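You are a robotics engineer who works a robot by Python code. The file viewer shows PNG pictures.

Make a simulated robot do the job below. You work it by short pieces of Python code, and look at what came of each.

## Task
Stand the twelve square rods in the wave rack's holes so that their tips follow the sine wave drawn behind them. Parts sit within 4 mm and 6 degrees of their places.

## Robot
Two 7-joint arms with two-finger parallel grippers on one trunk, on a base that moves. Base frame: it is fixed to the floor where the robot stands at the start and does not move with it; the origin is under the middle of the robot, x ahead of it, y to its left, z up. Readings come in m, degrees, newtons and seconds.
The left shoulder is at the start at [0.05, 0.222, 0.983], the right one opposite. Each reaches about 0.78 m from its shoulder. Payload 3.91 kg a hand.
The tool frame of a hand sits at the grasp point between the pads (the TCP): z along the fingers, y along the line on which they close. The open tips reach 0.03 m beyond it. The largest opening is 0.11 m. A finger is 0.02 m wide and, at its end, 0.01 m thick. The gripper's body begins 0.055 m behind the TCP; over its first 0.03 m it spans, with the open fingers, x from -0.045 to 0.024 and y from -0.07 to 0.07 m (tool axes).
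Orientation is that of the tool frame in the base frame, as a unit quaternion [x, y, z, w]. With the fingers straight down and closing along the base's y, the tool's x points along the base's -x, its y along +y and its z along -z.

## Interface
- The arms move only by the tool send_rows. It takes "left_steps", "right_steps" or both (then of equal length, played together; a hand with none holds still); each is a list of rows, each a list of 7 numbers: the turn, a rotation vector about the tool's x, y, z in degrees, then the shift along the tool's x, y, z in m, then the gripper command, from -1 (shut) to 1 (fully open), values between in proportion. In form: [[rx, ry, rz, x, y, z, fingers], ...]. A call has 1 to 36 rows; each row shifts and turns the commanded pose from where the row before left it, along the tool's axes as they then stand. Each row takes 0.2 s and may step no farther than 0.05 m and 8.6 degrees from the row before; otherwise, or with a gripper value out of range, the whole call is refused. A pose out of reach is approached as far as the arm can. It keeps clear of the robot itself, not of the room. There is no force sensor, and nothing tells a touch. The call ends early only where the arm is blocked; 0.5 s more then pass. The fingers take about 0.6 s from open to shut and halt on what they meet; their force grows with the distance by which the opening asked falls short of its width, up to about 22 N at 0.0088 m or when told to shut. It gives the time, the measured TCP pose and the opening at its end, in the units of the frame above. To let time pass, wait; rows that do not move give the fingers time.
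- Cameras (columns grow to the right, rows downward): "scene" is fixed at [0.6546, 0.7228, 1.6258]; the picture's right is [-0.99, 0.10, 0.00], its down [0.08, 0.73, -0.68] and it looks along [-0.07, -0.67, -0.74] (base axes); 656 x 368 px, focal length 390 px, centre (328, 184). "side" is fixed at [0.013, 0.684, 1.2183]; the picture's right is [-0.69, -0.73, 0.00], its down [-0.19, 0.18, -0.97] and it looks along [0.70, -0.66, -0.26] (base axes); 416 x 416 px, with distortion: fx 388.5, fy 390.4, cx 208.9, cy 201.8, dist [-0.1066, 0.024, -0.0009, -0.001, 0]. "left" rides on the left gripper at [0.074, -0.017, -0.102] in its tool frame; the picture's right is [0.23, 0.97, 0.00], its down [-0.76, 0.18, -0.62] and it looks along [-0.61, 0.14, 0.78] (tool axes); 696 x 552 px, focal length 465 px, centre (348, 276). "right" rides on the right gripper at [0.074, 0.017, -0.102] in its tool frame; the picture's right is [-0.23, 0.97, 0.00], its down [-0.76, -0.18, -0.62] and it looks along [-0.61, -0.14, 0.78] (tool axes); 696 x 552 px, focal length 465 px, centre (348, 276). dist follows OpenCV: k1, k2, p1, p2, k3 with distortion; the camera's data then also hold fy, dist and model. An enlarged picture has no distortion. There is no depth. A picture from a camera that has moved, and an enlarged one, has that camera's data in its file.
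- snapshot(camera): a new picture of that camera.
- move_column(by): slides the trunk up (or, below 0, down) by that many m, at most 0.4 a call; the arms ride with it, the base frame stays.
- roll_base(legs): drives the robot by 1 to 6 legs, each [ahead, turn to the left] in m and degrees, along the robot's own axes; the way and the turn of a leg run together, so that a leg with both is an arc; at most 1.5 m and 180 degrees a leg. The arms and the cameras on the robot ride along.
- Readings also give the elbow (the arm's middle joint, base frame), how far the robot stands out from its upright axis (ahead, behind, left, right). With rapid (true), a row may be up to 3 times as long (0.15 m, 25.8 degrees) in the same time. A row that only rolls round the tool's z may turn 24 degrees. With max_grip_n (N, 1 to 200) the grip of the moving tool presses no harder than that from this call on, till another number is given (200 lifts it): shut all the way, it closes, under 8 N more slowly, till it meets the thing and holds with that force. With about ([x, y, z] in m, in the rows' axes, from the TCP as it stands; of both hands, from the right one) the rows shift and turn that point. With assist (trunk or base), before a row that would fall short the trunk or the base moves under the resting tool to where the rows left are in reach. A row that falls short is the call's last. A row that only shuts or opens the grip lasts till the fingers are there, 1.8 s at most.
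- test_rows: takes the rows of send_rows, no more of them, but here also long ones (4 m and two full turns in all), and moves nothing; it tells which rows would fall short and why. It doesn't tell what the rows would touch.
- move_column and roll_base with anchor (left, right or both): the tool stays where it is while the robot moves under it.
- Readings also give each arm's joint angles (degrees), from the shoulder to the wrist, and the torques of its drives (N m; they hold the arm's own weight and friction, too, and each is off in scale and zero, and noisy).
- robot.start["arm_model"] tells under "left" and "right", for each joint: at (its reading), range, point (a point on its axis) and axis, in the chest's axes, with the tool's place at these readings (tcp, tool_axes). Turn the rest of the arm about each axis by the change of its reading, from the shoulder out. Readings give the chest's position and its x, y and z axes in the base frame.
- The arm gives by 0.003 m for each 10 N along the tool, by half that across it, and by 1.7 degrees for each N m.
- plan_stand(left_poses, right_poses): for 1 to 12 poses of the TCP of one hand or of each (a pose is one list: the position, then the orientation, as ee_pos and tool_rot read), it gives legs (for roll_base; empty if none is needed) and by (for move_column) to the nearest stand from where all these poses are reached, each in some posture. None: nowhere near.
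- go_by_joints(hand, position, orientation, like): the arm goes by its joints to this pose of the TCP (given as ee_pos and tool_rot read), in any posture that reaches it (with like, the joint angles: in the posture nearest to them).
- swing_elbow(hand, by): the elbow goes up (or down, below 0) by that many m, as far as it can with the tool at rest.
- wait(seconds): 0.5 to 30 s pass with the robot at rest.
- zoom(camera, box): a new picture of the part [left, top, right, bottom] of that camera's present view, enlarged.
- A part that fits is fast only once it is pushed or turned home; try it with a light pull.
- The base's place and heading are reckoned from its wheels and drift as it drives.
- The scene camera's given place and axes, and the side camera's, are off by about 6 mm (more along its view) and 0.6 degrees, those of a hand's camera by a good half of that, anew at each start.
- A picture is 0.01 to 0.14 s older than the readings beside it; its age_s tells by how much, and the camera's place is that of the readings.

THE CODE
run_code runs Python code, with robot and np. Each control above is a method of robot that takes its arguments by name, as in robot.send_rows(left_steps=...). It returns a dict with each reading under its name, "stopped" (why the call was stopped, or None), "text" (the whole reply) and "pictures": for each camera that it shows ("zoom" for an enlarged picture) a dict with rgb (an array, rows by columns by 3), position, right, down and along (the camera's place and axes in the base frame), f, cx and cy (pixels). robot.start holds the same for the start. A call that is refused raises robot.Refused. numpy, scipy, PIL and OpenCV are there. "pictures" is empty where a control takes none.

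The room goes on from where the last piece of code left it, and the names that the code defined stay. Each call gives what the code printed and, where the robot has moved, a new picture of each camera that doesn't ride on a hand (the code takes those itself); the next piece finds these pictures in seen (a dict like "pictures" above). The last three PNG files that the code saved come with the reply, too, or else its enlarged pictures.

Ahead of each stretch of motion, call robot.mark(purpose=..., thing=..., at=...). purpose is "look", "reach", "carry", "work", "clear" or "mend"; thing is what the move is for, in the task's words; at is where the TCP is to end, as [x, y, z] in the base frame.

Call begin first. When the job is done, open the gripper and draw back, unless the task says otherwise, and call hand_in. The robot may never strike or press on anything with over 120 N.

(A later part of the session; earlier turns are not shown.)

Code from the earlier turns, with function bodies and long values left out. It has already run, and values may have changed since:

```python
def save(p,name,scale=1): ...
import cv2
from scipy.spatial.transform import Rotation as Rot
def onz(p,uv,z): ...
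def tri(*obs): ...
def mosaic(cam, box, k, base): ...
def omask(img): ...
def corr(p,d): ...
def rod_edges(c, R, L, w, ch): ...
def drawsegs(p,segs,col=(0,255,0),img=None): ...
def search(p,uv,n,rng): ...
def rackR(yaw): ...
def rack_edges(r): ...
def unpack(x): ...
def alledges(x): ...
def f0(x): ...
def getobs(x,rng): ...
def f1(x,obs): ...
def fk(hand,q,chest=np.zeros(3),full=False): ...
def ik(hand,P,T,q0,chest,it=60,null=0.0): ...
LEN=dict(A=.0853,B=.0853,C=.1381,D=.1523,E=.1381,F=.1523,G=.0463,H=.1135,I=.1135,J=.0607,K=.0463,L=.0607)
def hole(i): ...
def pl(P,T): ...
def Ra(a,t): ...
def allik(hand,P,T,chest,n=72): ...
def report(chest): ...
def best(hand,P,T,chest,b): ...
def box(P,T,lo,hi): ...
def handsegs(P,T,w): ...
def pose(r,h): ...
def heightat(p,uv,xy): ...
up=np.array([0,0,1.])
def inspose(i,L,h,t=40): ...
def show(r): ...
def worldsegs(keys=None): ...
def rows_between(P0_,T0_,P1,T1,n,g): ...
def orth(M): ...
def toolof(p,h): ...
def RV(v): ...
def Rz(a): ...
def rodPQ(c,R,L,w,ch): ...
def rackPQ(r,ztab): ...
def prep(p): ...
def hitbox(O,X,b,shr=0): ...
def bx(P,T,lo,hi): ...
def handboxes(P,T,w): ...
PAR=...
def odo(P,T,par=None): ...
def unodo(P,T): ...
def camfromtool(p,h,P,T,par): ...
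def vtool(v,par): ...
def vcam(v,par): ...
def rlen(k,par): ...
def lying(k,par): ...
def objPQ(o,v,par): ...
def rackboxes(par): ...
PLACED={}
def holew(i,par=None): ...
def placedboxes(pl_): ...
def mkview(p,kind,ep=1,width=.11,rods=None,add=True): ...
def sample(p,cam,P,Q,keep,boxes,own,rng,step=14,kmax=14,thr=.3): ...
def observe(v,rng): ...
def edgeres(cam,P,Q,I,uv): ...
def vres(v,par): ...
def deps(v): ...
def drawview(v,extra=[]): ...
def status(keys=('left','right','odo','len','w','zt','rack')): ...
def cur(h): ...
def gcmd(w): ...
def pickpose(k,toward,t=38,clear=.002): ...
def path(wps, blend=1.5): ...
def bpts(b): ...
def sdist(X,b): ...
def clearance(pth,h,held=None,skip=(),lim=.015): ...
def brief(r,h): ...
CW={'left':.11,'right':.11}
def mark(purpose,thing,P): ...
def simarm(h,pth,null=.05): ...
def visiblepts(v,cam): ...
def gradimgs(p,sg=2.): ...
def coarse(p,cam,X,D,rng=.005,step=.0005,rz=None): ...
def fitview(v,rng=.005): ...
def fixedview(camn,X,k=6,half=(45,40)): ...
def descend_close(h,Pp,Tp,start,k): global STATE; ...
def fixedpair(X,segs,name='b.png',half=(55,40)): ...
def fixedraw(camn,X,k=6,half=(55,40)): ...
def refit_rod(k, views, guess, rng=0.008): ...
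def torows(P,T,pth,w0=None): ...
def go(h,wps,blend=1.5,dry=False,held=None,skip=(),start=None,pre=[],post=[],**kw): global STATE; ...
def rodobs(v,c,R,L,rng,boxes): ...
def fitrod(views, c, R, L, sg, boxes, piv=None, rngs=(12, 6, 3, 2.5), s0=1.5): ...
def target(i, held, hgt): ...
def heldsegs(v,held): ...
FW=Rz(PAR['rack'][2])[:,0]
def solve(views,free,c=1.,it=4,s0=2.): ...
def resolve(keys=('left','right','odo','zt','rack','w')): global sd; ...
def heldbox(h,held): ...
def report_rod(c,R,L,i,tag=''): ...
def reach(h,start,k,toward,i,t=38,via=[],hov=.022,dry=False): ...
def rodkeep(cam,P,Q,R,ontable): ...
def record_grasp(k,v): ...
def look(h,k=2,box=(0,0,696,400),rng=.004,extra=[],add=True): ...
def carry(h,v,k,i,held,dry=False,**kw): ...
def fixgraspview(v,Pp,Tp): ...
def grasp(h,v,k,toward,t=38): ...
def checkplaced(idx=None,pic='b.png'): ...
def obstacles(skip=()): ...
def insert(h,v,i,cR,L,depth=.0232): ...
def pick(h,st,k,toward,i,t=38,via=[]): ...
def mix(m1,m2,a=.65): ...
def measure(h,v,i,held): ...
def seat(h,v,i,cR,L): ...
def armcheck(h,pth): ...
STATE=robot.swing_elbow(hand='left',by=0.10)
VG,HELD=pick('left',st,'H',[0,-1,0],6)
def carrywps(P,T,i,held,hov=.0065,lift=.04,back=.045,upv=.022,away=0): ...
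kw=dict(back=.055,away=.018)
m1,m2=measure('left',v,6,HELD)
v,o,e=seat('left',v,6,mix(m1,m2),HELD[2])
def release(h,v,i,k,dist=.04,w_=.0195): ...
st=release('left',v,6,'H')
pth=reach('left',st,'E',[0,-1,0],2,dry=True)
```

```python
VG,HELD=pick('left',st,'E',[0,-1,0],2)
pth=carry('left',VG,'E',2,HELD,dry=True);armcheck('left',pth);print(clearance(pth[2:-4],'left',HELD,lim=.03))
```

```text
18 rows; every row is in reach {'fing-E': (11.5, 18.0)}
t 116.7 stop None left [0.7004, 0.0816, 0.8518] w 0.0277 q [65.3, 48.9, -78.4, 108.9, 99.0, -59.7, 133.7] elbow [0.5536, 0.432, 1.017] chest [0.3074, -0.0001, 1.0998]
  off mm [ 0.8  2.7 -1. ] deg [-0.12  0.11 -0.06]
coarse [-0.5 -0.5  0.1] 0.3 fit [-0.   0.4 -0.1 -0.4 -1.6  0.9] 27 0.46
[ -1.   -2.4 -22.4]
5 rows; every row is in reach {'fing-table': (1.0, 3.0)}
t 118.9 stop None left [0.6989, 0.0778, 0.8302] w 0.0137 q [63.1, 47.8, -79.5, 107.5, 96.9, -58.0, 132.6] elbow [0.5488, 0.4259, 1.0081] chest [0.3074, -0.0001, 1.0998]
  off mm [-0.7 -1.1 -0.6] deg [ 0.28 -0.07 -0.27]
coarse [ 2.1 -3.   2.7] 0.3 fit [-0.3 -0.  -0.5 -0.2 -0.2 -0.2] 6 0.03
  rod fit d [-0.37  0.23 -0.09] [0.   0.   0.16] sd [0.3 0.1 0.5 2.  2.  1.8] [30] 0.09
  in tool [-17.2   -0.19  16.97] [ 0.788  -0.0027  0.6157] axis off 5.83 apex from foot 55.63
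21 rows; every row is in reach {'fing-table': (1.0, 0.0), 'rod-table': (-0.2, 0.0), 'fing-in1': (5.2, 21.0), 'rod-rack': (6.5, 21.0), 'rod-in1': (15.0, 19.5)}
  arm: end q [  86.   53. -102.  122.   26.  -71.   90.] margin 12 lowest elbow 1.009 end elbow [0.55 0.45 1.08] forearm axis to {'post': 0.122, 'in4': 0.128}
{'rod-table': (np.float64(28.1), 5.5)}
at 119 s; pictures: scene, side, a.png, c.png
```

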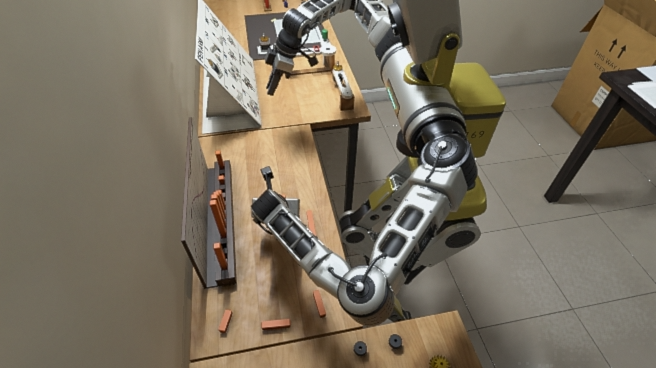

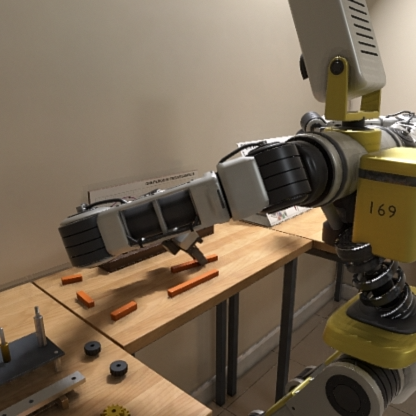

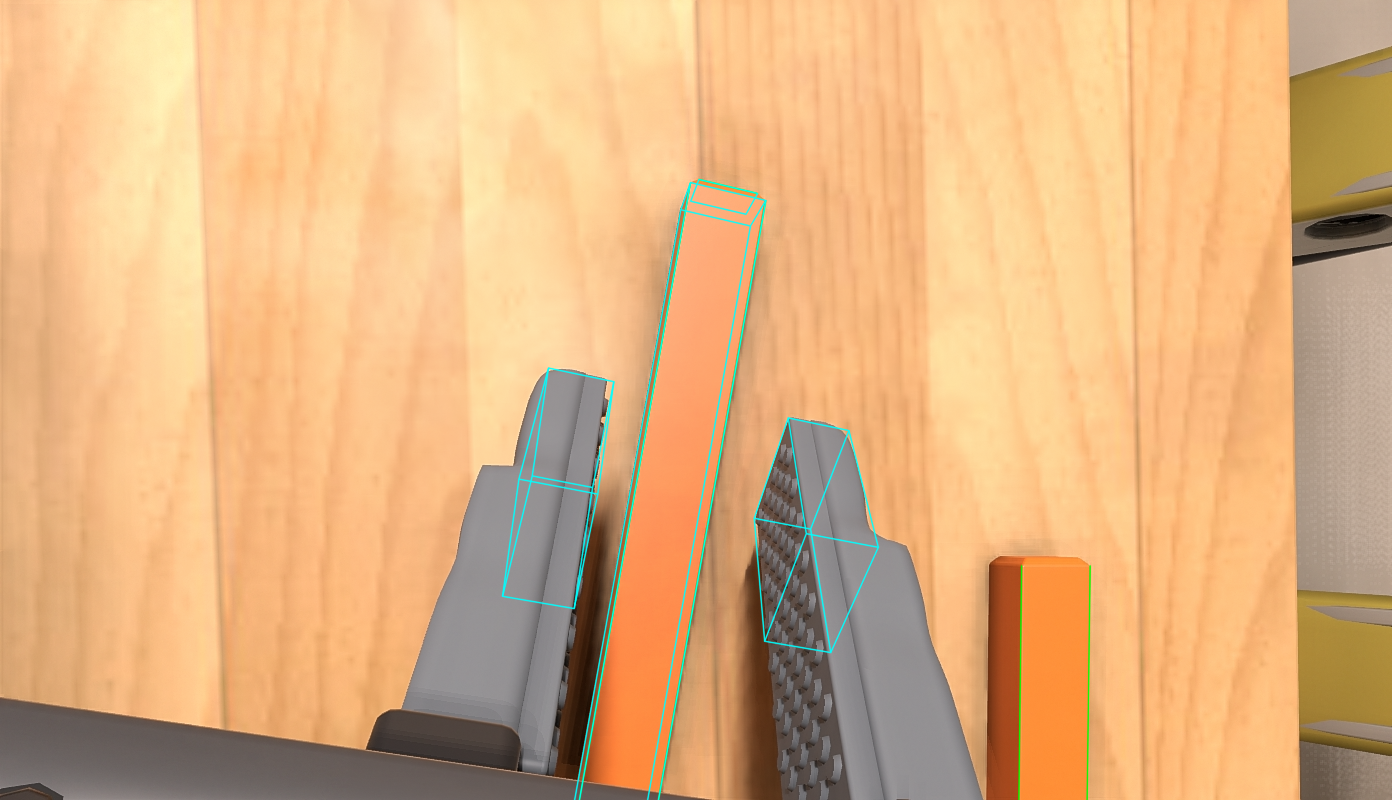

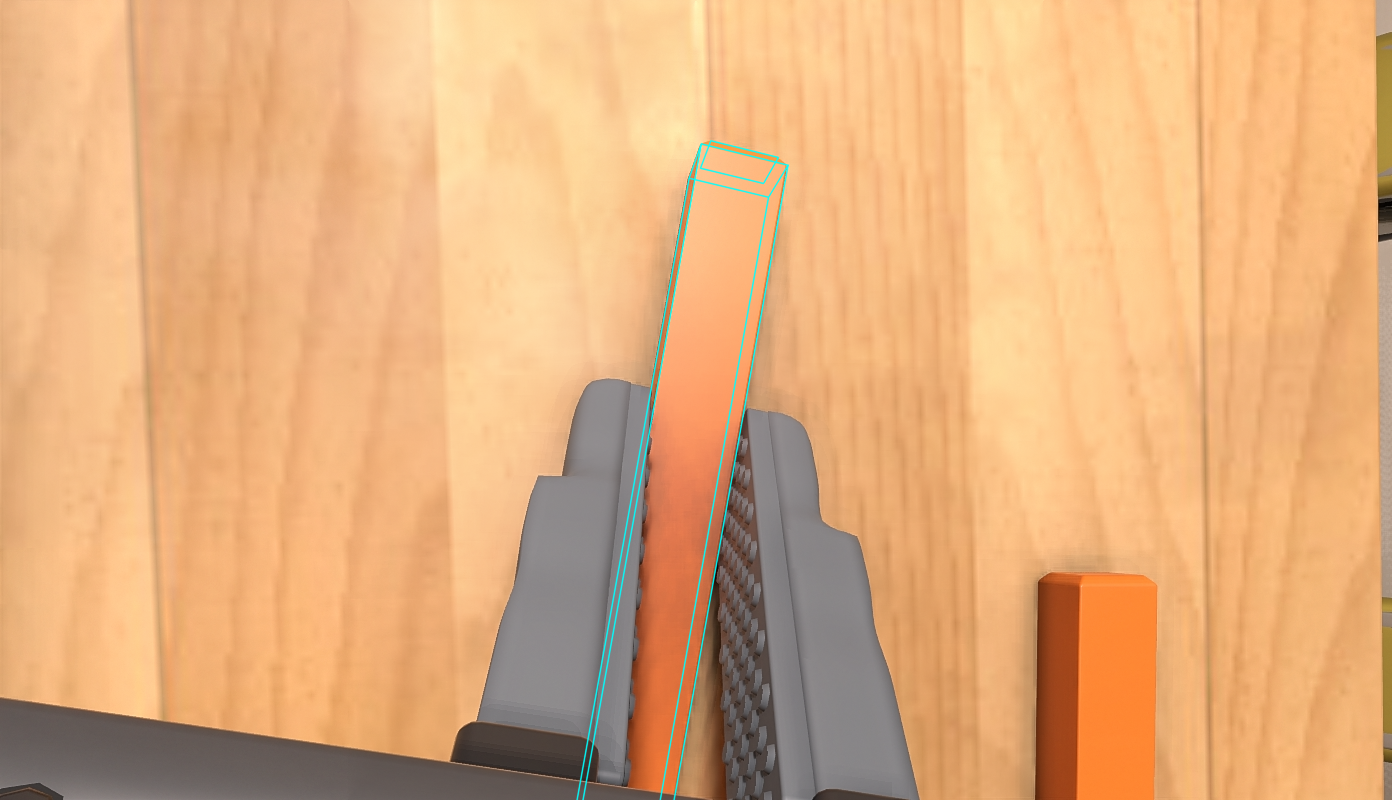

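```python
v=carry('left',VG,'E',2,HELD)
m1,m2=measure('left',v,2,HELD)
```

```text
21 rows; every row is in reach {'fing-table': (1.0, 0.0), 'rod-table': (-0.2, 0.0), 'fing-in1': (5.2, 21.0), 'rod-rack': (6.5, 21.0), 'rod-in1': (15.0, 19.5)}
t 123.6 stop None left [0.8118, 0.2026, 0.9008] w 0.0137 q [86.6, 53.1, -103.1, 122.2, 26.0, -71.0, 90.4] elbow [0.5518, 0.4468, 1.0821] chest [0.3076, 0.001, 1.0994]
  off mm [-0.5 -1.5 -1.6] deg [ 0.14  0.15 -0.25]
coarse [ 2.   0.4 -0.5] 0.284 fit [-0.6  0.1 -0.   1.   2.9  1.5] 56 0.43
  predicted bottom rel hole (fwd,left,up) [-1.04 -2.1   5.56] tilt [ 0.29  0.22 -0.22]
  rod fit d [0.07 0.11 0.01] [-0.   -0.01  0.  ] sd [0.1 0.1 0.2 2.  2.9 1.6] [31] 0.07
  hand cam bottom rel hole (fwd,left,up) [-1.05 -2.21  5.49] tilt [ 0.28  0.23 -0.22]
  rod fit d [0.   0.02 0.65] [ 0.   -0.04 -0.01] sd [0.3 0.2 0.1 2.  2.3 2. ] [51] 0.17
  scene cam bottom rel hole (fwd,left,up) [-1.74 -2.23  5.49] tilt [ 0.29  0.27 -0.22]
at 124 s; pictures: scene, side, a.png, b.png
```

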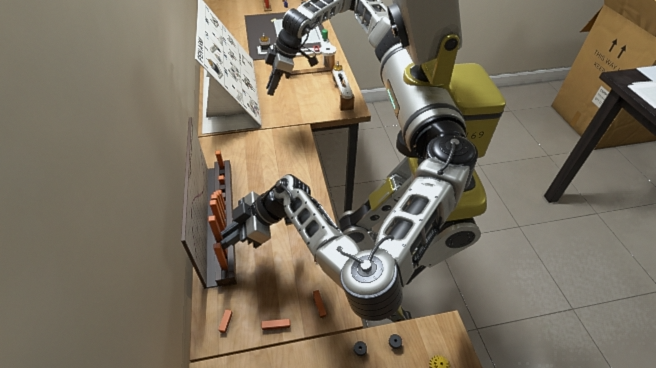

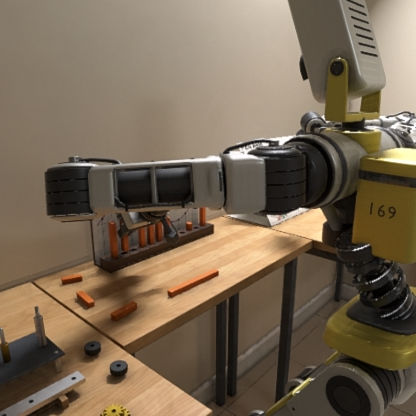

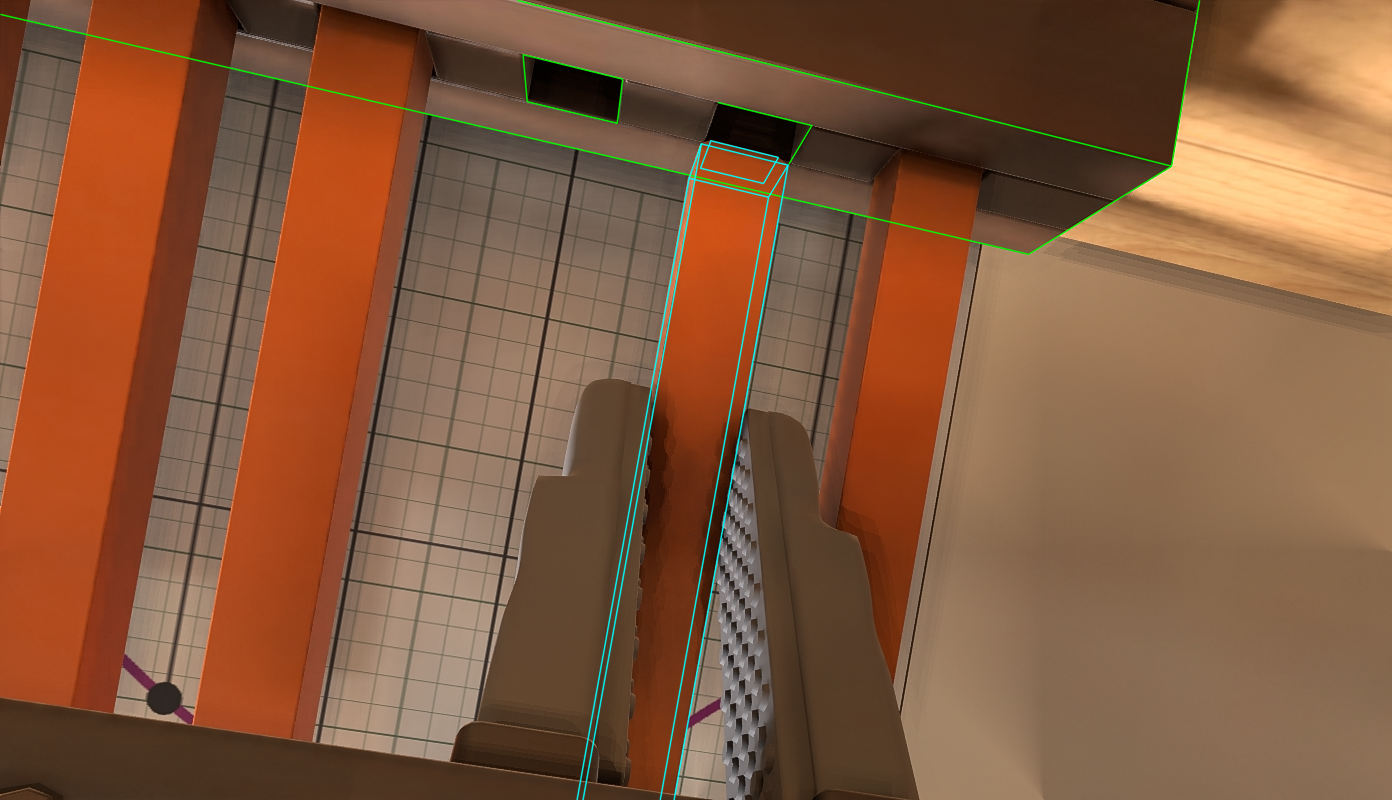

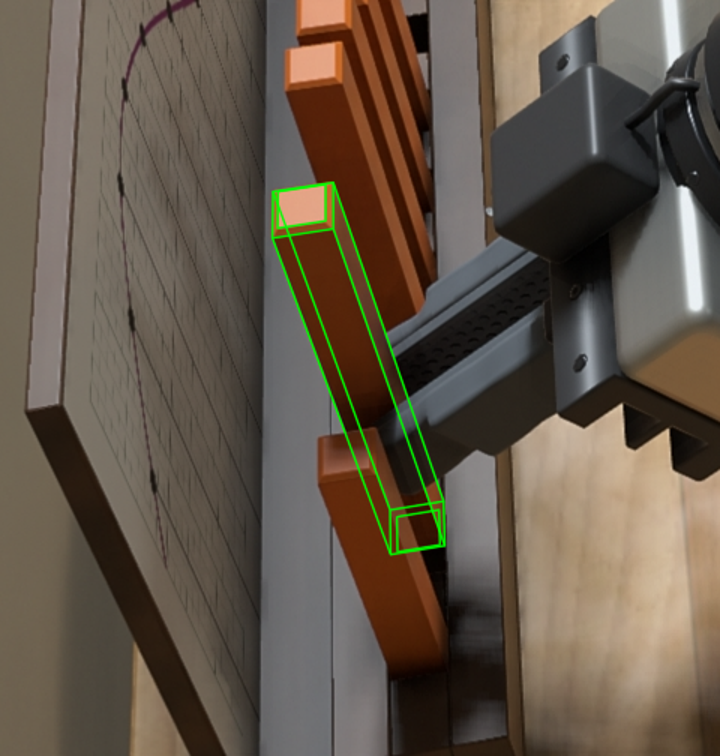

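```python
def insert(h,v,i,cR,L,depth=.0232):
    Pt,Tt=vtool(v,PAR);held=(Tt.T@(cR[0]-Pt),Tt.T@cR[1],L);tq0=np.array(STATE[h+'_joint torques'])
    Pa,Ta=target(i,held,.0038);Pm,Tm=target(i,held,-.004);Pb,Tb=target(i,held,-depth)
    r=go(h,[(Pa,Ta,0.,.003),(Pm,Tm,0.,.0045),(Pb,Tb,0.,.01)],blend=1,start=(Pt,Tt),held=held)
    return held
v,o,e=seat('left',v,2,mix(m1,m2),HELD[2])
```

```text
6 rows; every row is in reach {'fing-in1': (5.1, 3.0), 'rod-rack': (-13.8, 4.5), 'rod-in1': (15.0, 3.0), 'rod-table': (6.5, 6.0)}
t 125.0 stop None left [0.8149, 0.2053, 0.873] w 0.0137 q [82.3, 52.5, -104.1, 120.0, 20.5, -69.5, 93.0] elbow [0.551, 0.4476, 1.07] chest [0.3076, 0.001, 1.0994]
  off mm [2.2 1.1 0.2] deg [ 0.11 -0.38  0.37]
coarse [-0.4  1.7 -1.8] 0.275 fit [ 0.4 -1.8  1.8 -0.9  3.5  2.4] 54 0.34
  seated (by hand pose) bottom rel hole (fwd,left,up) [  0.75   0.68 -22.64] tilt [ 0.14 -0.08  0.45]
at 125 s; pictures: scene, side, a.png, b.png
```

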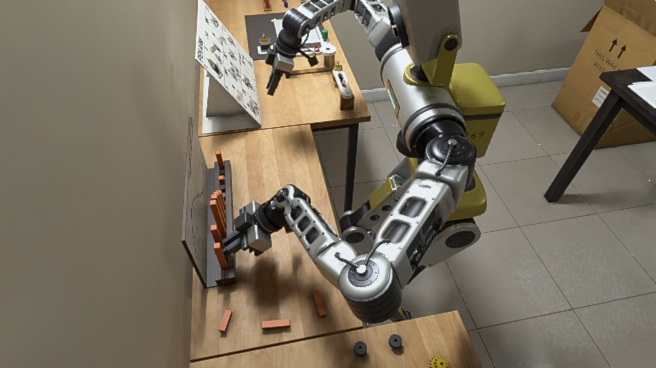

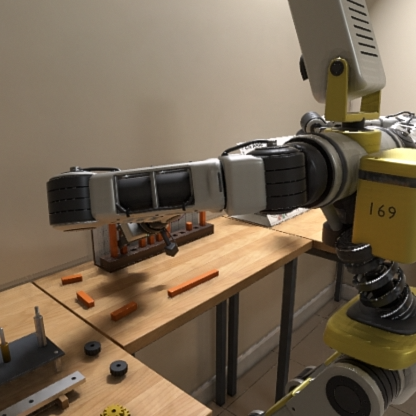

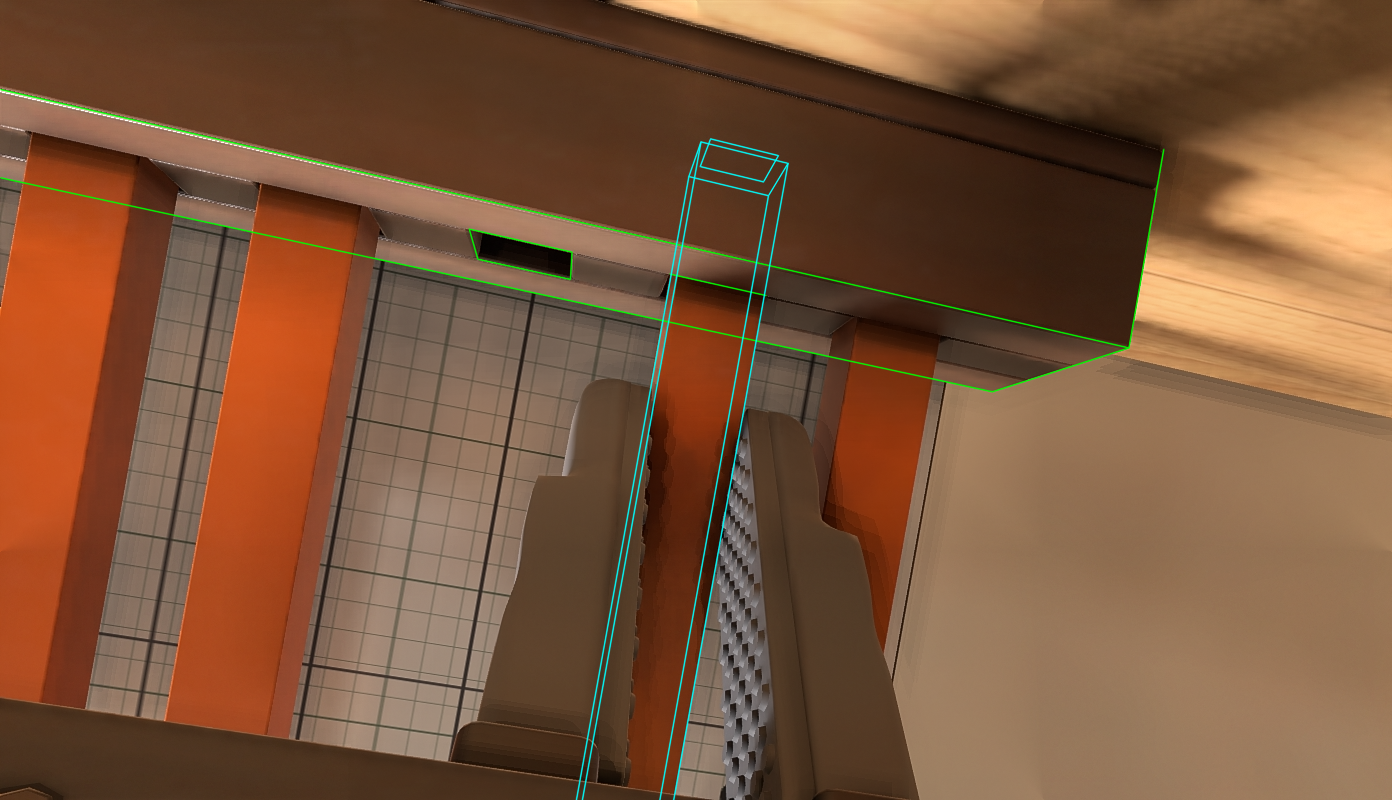

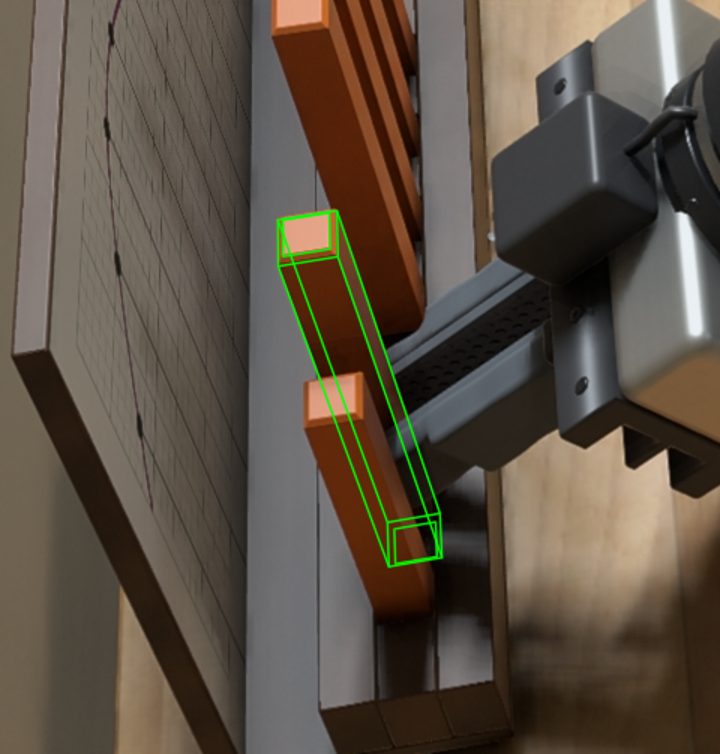

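```python
st=release('left',v,2,'E')
pth=reach('left',st,'F',[0,-1,0],3,dry=True);armcheck('left',pth);print(clearance(pth,'left',lim=.03))
```

```text
4 rows; every row is in reach {'fing-in1': (1.3, 0.0)}
t 126.5 stop None left [0.7808, 0.2034, 0.8974] w 0.0196 q [83.2, 55.8, -102.3, 128.5, 22.0, -75.0, 92.8] elbow [0.5431, 0.4554, 1.0773] chest [0.3052, 0.0016, 1.1013]
  off mm [-1.1  1.7 -0.5] deg [-0.04 -0.06 -0.09]
19 rows; every row is in reach {'fing-F': (11.5, 19.0)}
  arm: end q [ 63.  70. -82. 130.  93. -49. 144.] margin 12 lowest elbow 1.049 end elbow [0.46 0.5  1.05] forearm axis to {}
{'fing-in1': (np.float64(20.2), 0.0), 'fing-in2': (np.float64(19.4), 0.0), 'fing-F': (np.float64(11.5), 18.0), 'fing-table': (np.float64(23.0), 18.0)}
at 126 s; pictures: scene, side
```

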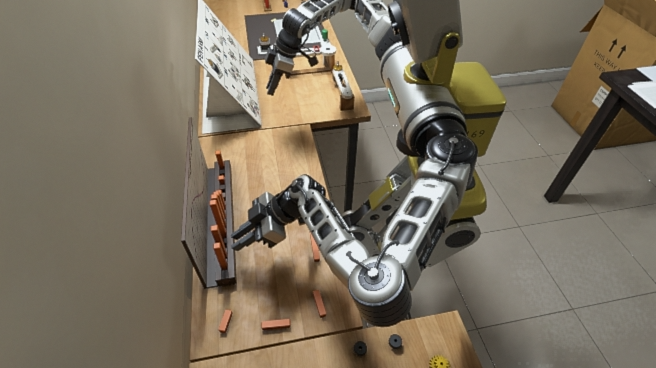

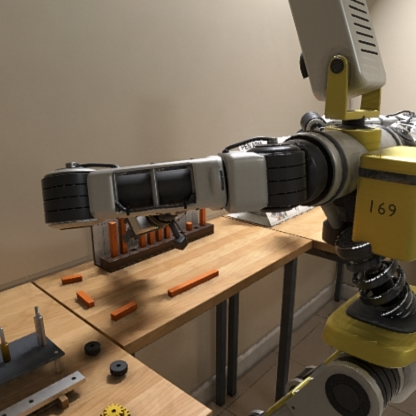

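```python
VG,HELD=pick('left',st,'F',[0,-1,0],3)
pth=carry('left',VG,'F',3,HELD,dry=True);armcheck('left',pth);print(clearance(pth[2:-4],'left',HELD,lim=.03))
```

```text
19 rows; every row is in reach {'fing-F': (11.5, 19.0)}
t 130.6 stop None left [0.6227, 0.1437, 0.852] w 0.0277 q [63.7, 71.7, -84.4, 130.3, 94.0, -48.0, 141.5] elbow [0.461, 0.4986, 1.0538] chest [0.3054, 0.0016, 1.1009]
  off mm [ 0.5  0.7 -0.8] deg [-0.41 -0.09 -0.55]
coarse [0.3 1.1 4. ] 0.3 fit [-0.   0.3 -0.4 -0.2 -0.  -1.5] 24 0.07
[ -0.1  -2.2 -21.9]
5 rows; every row is in reach {'fing-table': (1.0, 3.0)}
t 132.8 stop None left [0.6211, 0.1418, 0.8292] w 0.0136 q [61.2, 70.0, -86.0, 128.7, 90.1, -45.8, 142.3] elbow [0.4641, 0.4957, 1.0472] chest [0.3054, 0.0016, 1.1009]
  off mm [-1.1 -1.2 -1.6] deg [0.21 0.03 0.02]
no features
  rod fit d [-0.17  0.24 -0.27] [0.   0.01 0.02] sd [0.2 0.1 0.4 2.  2.  1.1] [85] 0.08
  in tool [-22.76  -0.23  12.86] [ 7.880e-01 -4.000e-04  6.157e-01] axis off 5.65 apex from foot 55.83
21 rows; every row is in reach {'fing-table': (1.0, 0.0), 'rod-table': (-0.4, 0.0), 'fing-in4': (5.7, 21.0), 'fing-in2': (5.2, 21.0), 'rod-rack': (6.5, 21.0), 'rod-in4': (15.0, 21.0), 'rod-in2': (15.0, 19.5)}
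  arm: end q [  87.   47. -103.  120.   27.  -74.   93.] margin 12 lowest elbow 1.046 end elbow [0.57 0.43 1.08] forearm axis to {}
{'rod-table': (np.float64(28.6), 5.5)}
at 133 s; pictures: scene, side, a.png, c.png
```

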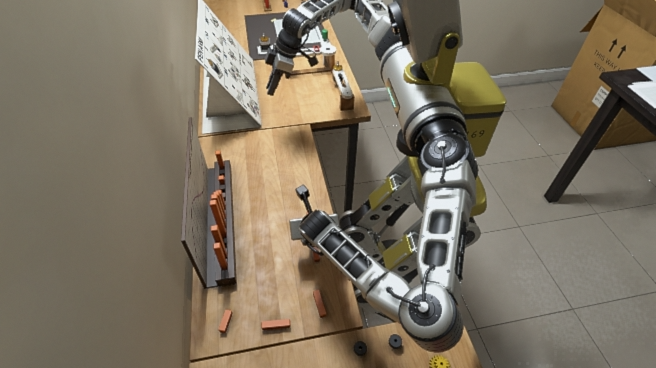

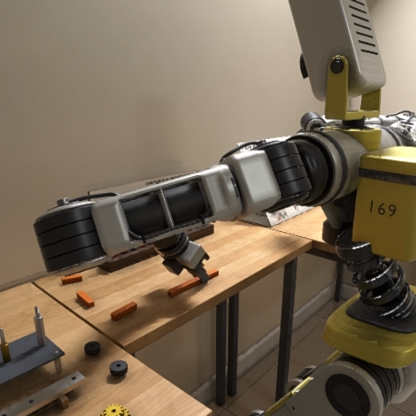

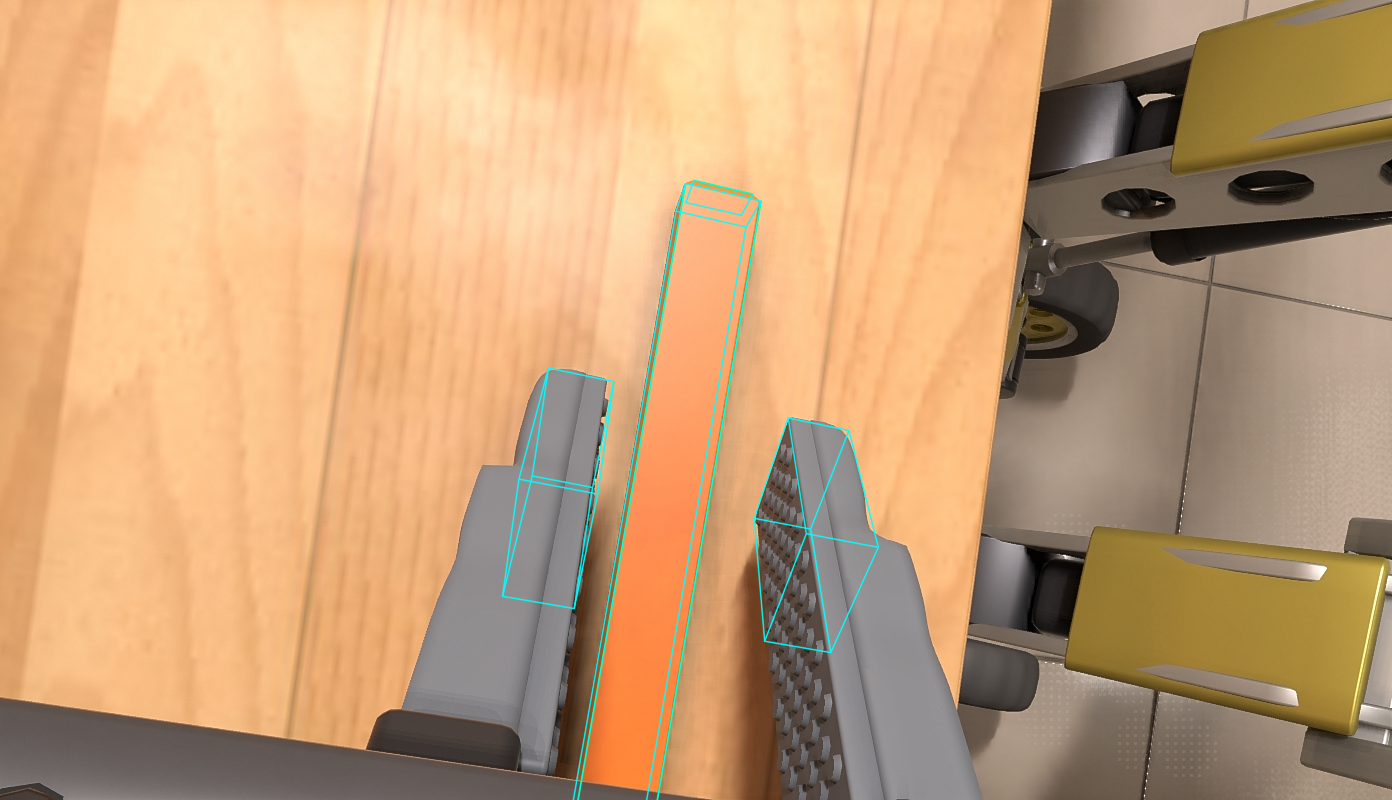

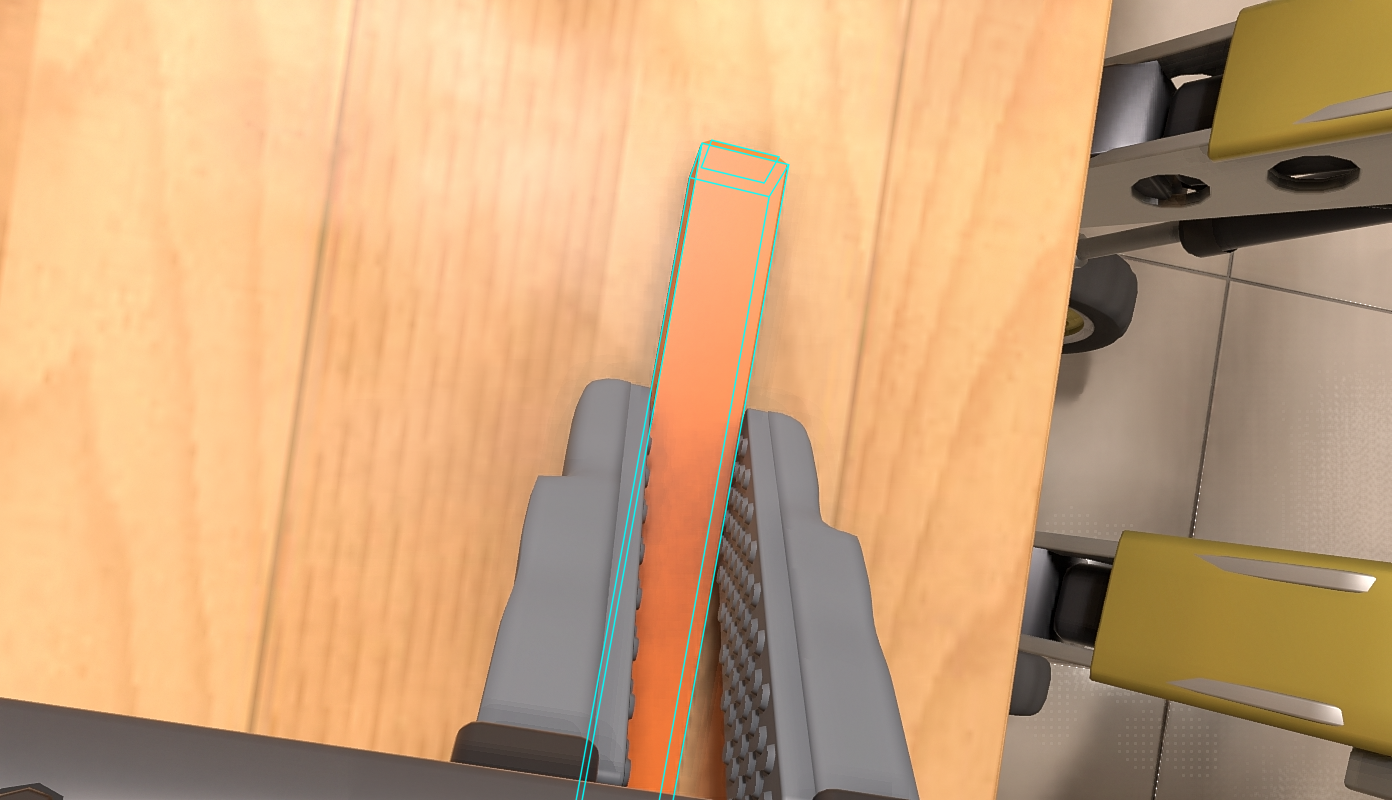

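```python
v=carry('left',VG,'F',3,HELD,hov=.0075)
m1,m2=measure('left',v,3,HELD)
```

```text
21 rows; every row is in reach {'fing-table': (1.0, 0.0), 'rod-table': (-0.4, 0.0), 'fing-in4': (5.7, 21.0), 'fing-in2': (5.2, 21.0), 'rod-rack': (7.5, 21.0), 'rod-in4': (15.0, 21.0), 'rod-in2': (15.0, 19.5)}
t 137.4 stop None left [0.8156, 0.1744, 0.903] w 0.0136 q [88.4, 47.4, -104.4, 120.7, 27.2, -73.8, 93.7] elbow [0.5731, 0.4299, 1.0838] chest [0.3068, -0.0002, 1.0965]
  off mm [ 1.1  0.2 -0.6] deg [ 0.02 -0.01  0.01]
coarse [ 0.9  0.7 -0.1] 0.277 fit [ 0.8  0.1 -0.6 -0.3  2.9  1.7] 44 0.36
  predicted bottom rel hole (fwd,left,up) [2.  1.2 6.6] tilt [-0.    0.13  0.05]
  rod fit d [0.   0.08 0.02] [-0.   -0.    0.03] sd [0.1 0.  0.2 2.  2.9 1. ] [79] 0.07
  hand cam bottom rel hole (fwd,left,up) [1.98 1.09 6.6 ] tilt [-0.03  0.13  0.06]
  rod fit d [ 0.02 -0.02 -0.52] [-0.    0.02  0.  ] sd [0.3 0.2 0.2 2.  3.5 2. ] [21] 0.24
  scene cam bottom rel hole (fwd,left,up) [2.52 1.11 6.58] tilt [-0.03  0.11  0.06]
at 137 s; pictures: scene, side, a.png, b.png
```

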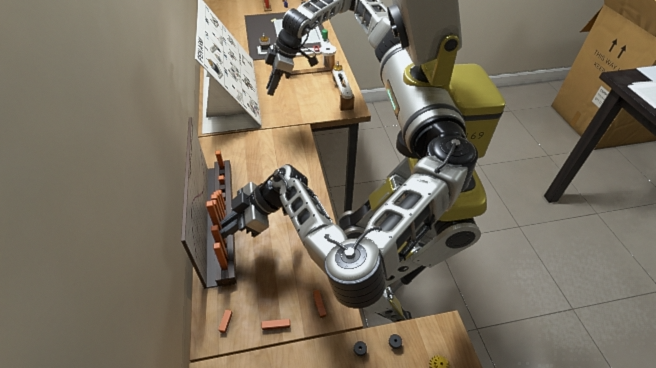

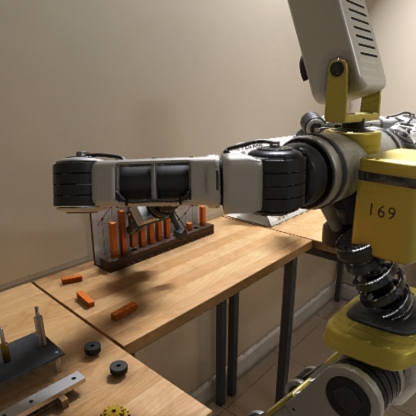

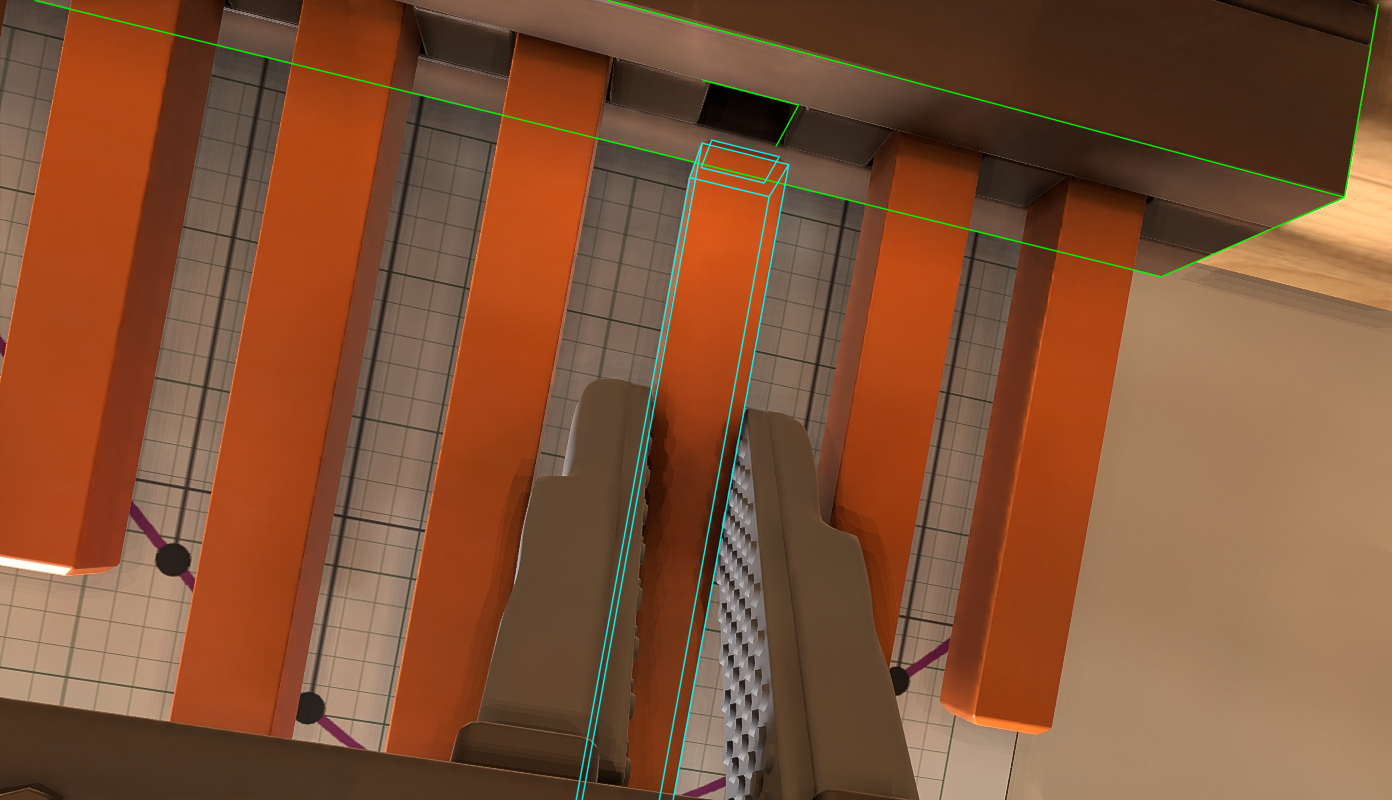

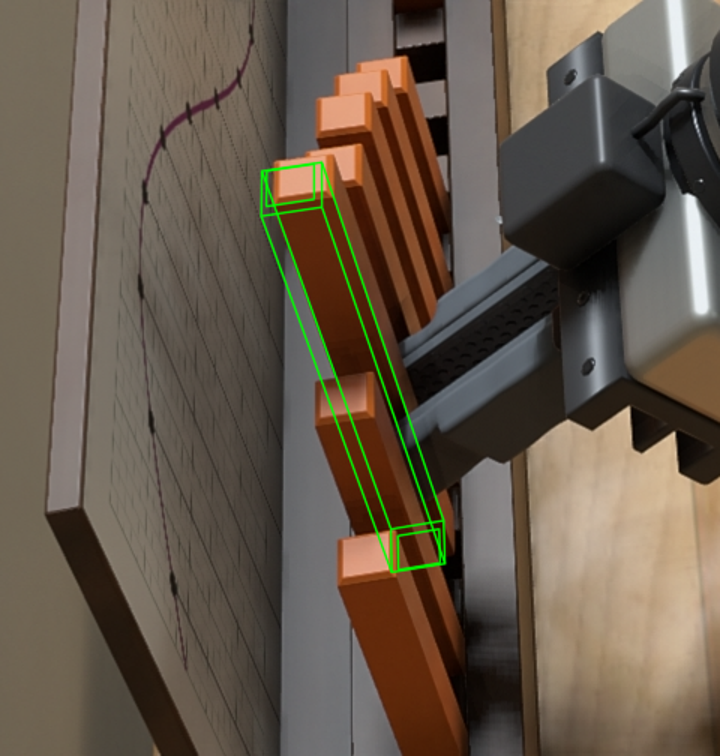

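```python
Pt,Tt=vtool(v,PAR);c,R,L=Pt+Tt@HELD[0],Tt@HELD[1],HELD[2];hb=handboxes(Pt,Tt,.014)+placedboxes(PLACED)
hb2=hb+[bx(Pt,Tt,[-.045,-.045,-.26],[.045,.045,-.1]),bx(Pt,Tt,[.03,-.04,-.14],[.11,.04,-.09])]
fv=[mkview(fixedraw(cn,c,6,(40,42)),cn,add=False) for cn in('scene','side')]
piv=Pt+Tt@[-.004,0,.024];ims=[]
for dx in(0,-.002,-.003):
    c2,R2=fitrod(fv[:1],c+FW*dx,R,L,np.array([.001,.0005,.002,.002,.03,.003]),hb2,piv,rngs=(5,3,2.5));report_rod(c2,R2,L,3,'scene cam')
def big(w_,segs,k=2.):
    cam=vcam(w_,PAR);m2=dict(cam,rgb=cv2.resize(w_['p']['rgb'],None,fx=k,fy=k,interpolation=cv2.INTER_CUBIC),f=cam['f']*k,cx=(cam['cx']+.5)*k-.5,cy=(cam['cy']+.5)*k-.5);return drawsegs(m2,segs)
segs=list(zip(*rodPQ(c2,R2,L,*PAR['w'])))
ims=[big(w_,segs) for w_ in fv];hh=min(m.shape[0] for m in ims);save(np.hstack([m[:hh] for m in ims]),'b.png')
save(drawsegs(vcam(v,PAR),list(zip(*rackPQ(PAR['rack'],PAR['zt'][0]))),img=(np.sqrt(v['p']['rgb']/255.)*255).astype(np.uint8))[:400],'a.png')
```

```text
rod fit d [-0.   -0.01 -0.63] [0.   0.11 0.  ] sd [1.  0.5 0.3 2.  4.3 3. ] [19] 0.05
  scene cam bottom rel hole (fwd,left,up) [2.73 1.22 6.6 ] tilt [-0.    0.01  0.05]
  rod fit d [-0.02  0.05  0.64] [0.01 0.22 0.01] sd [0.9 0.5 0.2 2.  2.1 3. ] [50] 0.27
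  scene cam bottom rel hole (fwd,left,up) [-0.43  1.15  6.62] tilt [-0.01 -0.09  0.05]
  rod fit d [ 0.09  0.01 -0.34] [0.   0.21 0.01] sd [0.9 0.5 0.2 2.  2.4 3. ] [47] 0.31
  scene cam bottom rel hole (fwd,left,up) [-0.46  1.19  6.51] tilt [-0.01 -0.08  0.05]
at 137 s; pictures: b.png, a.png
```

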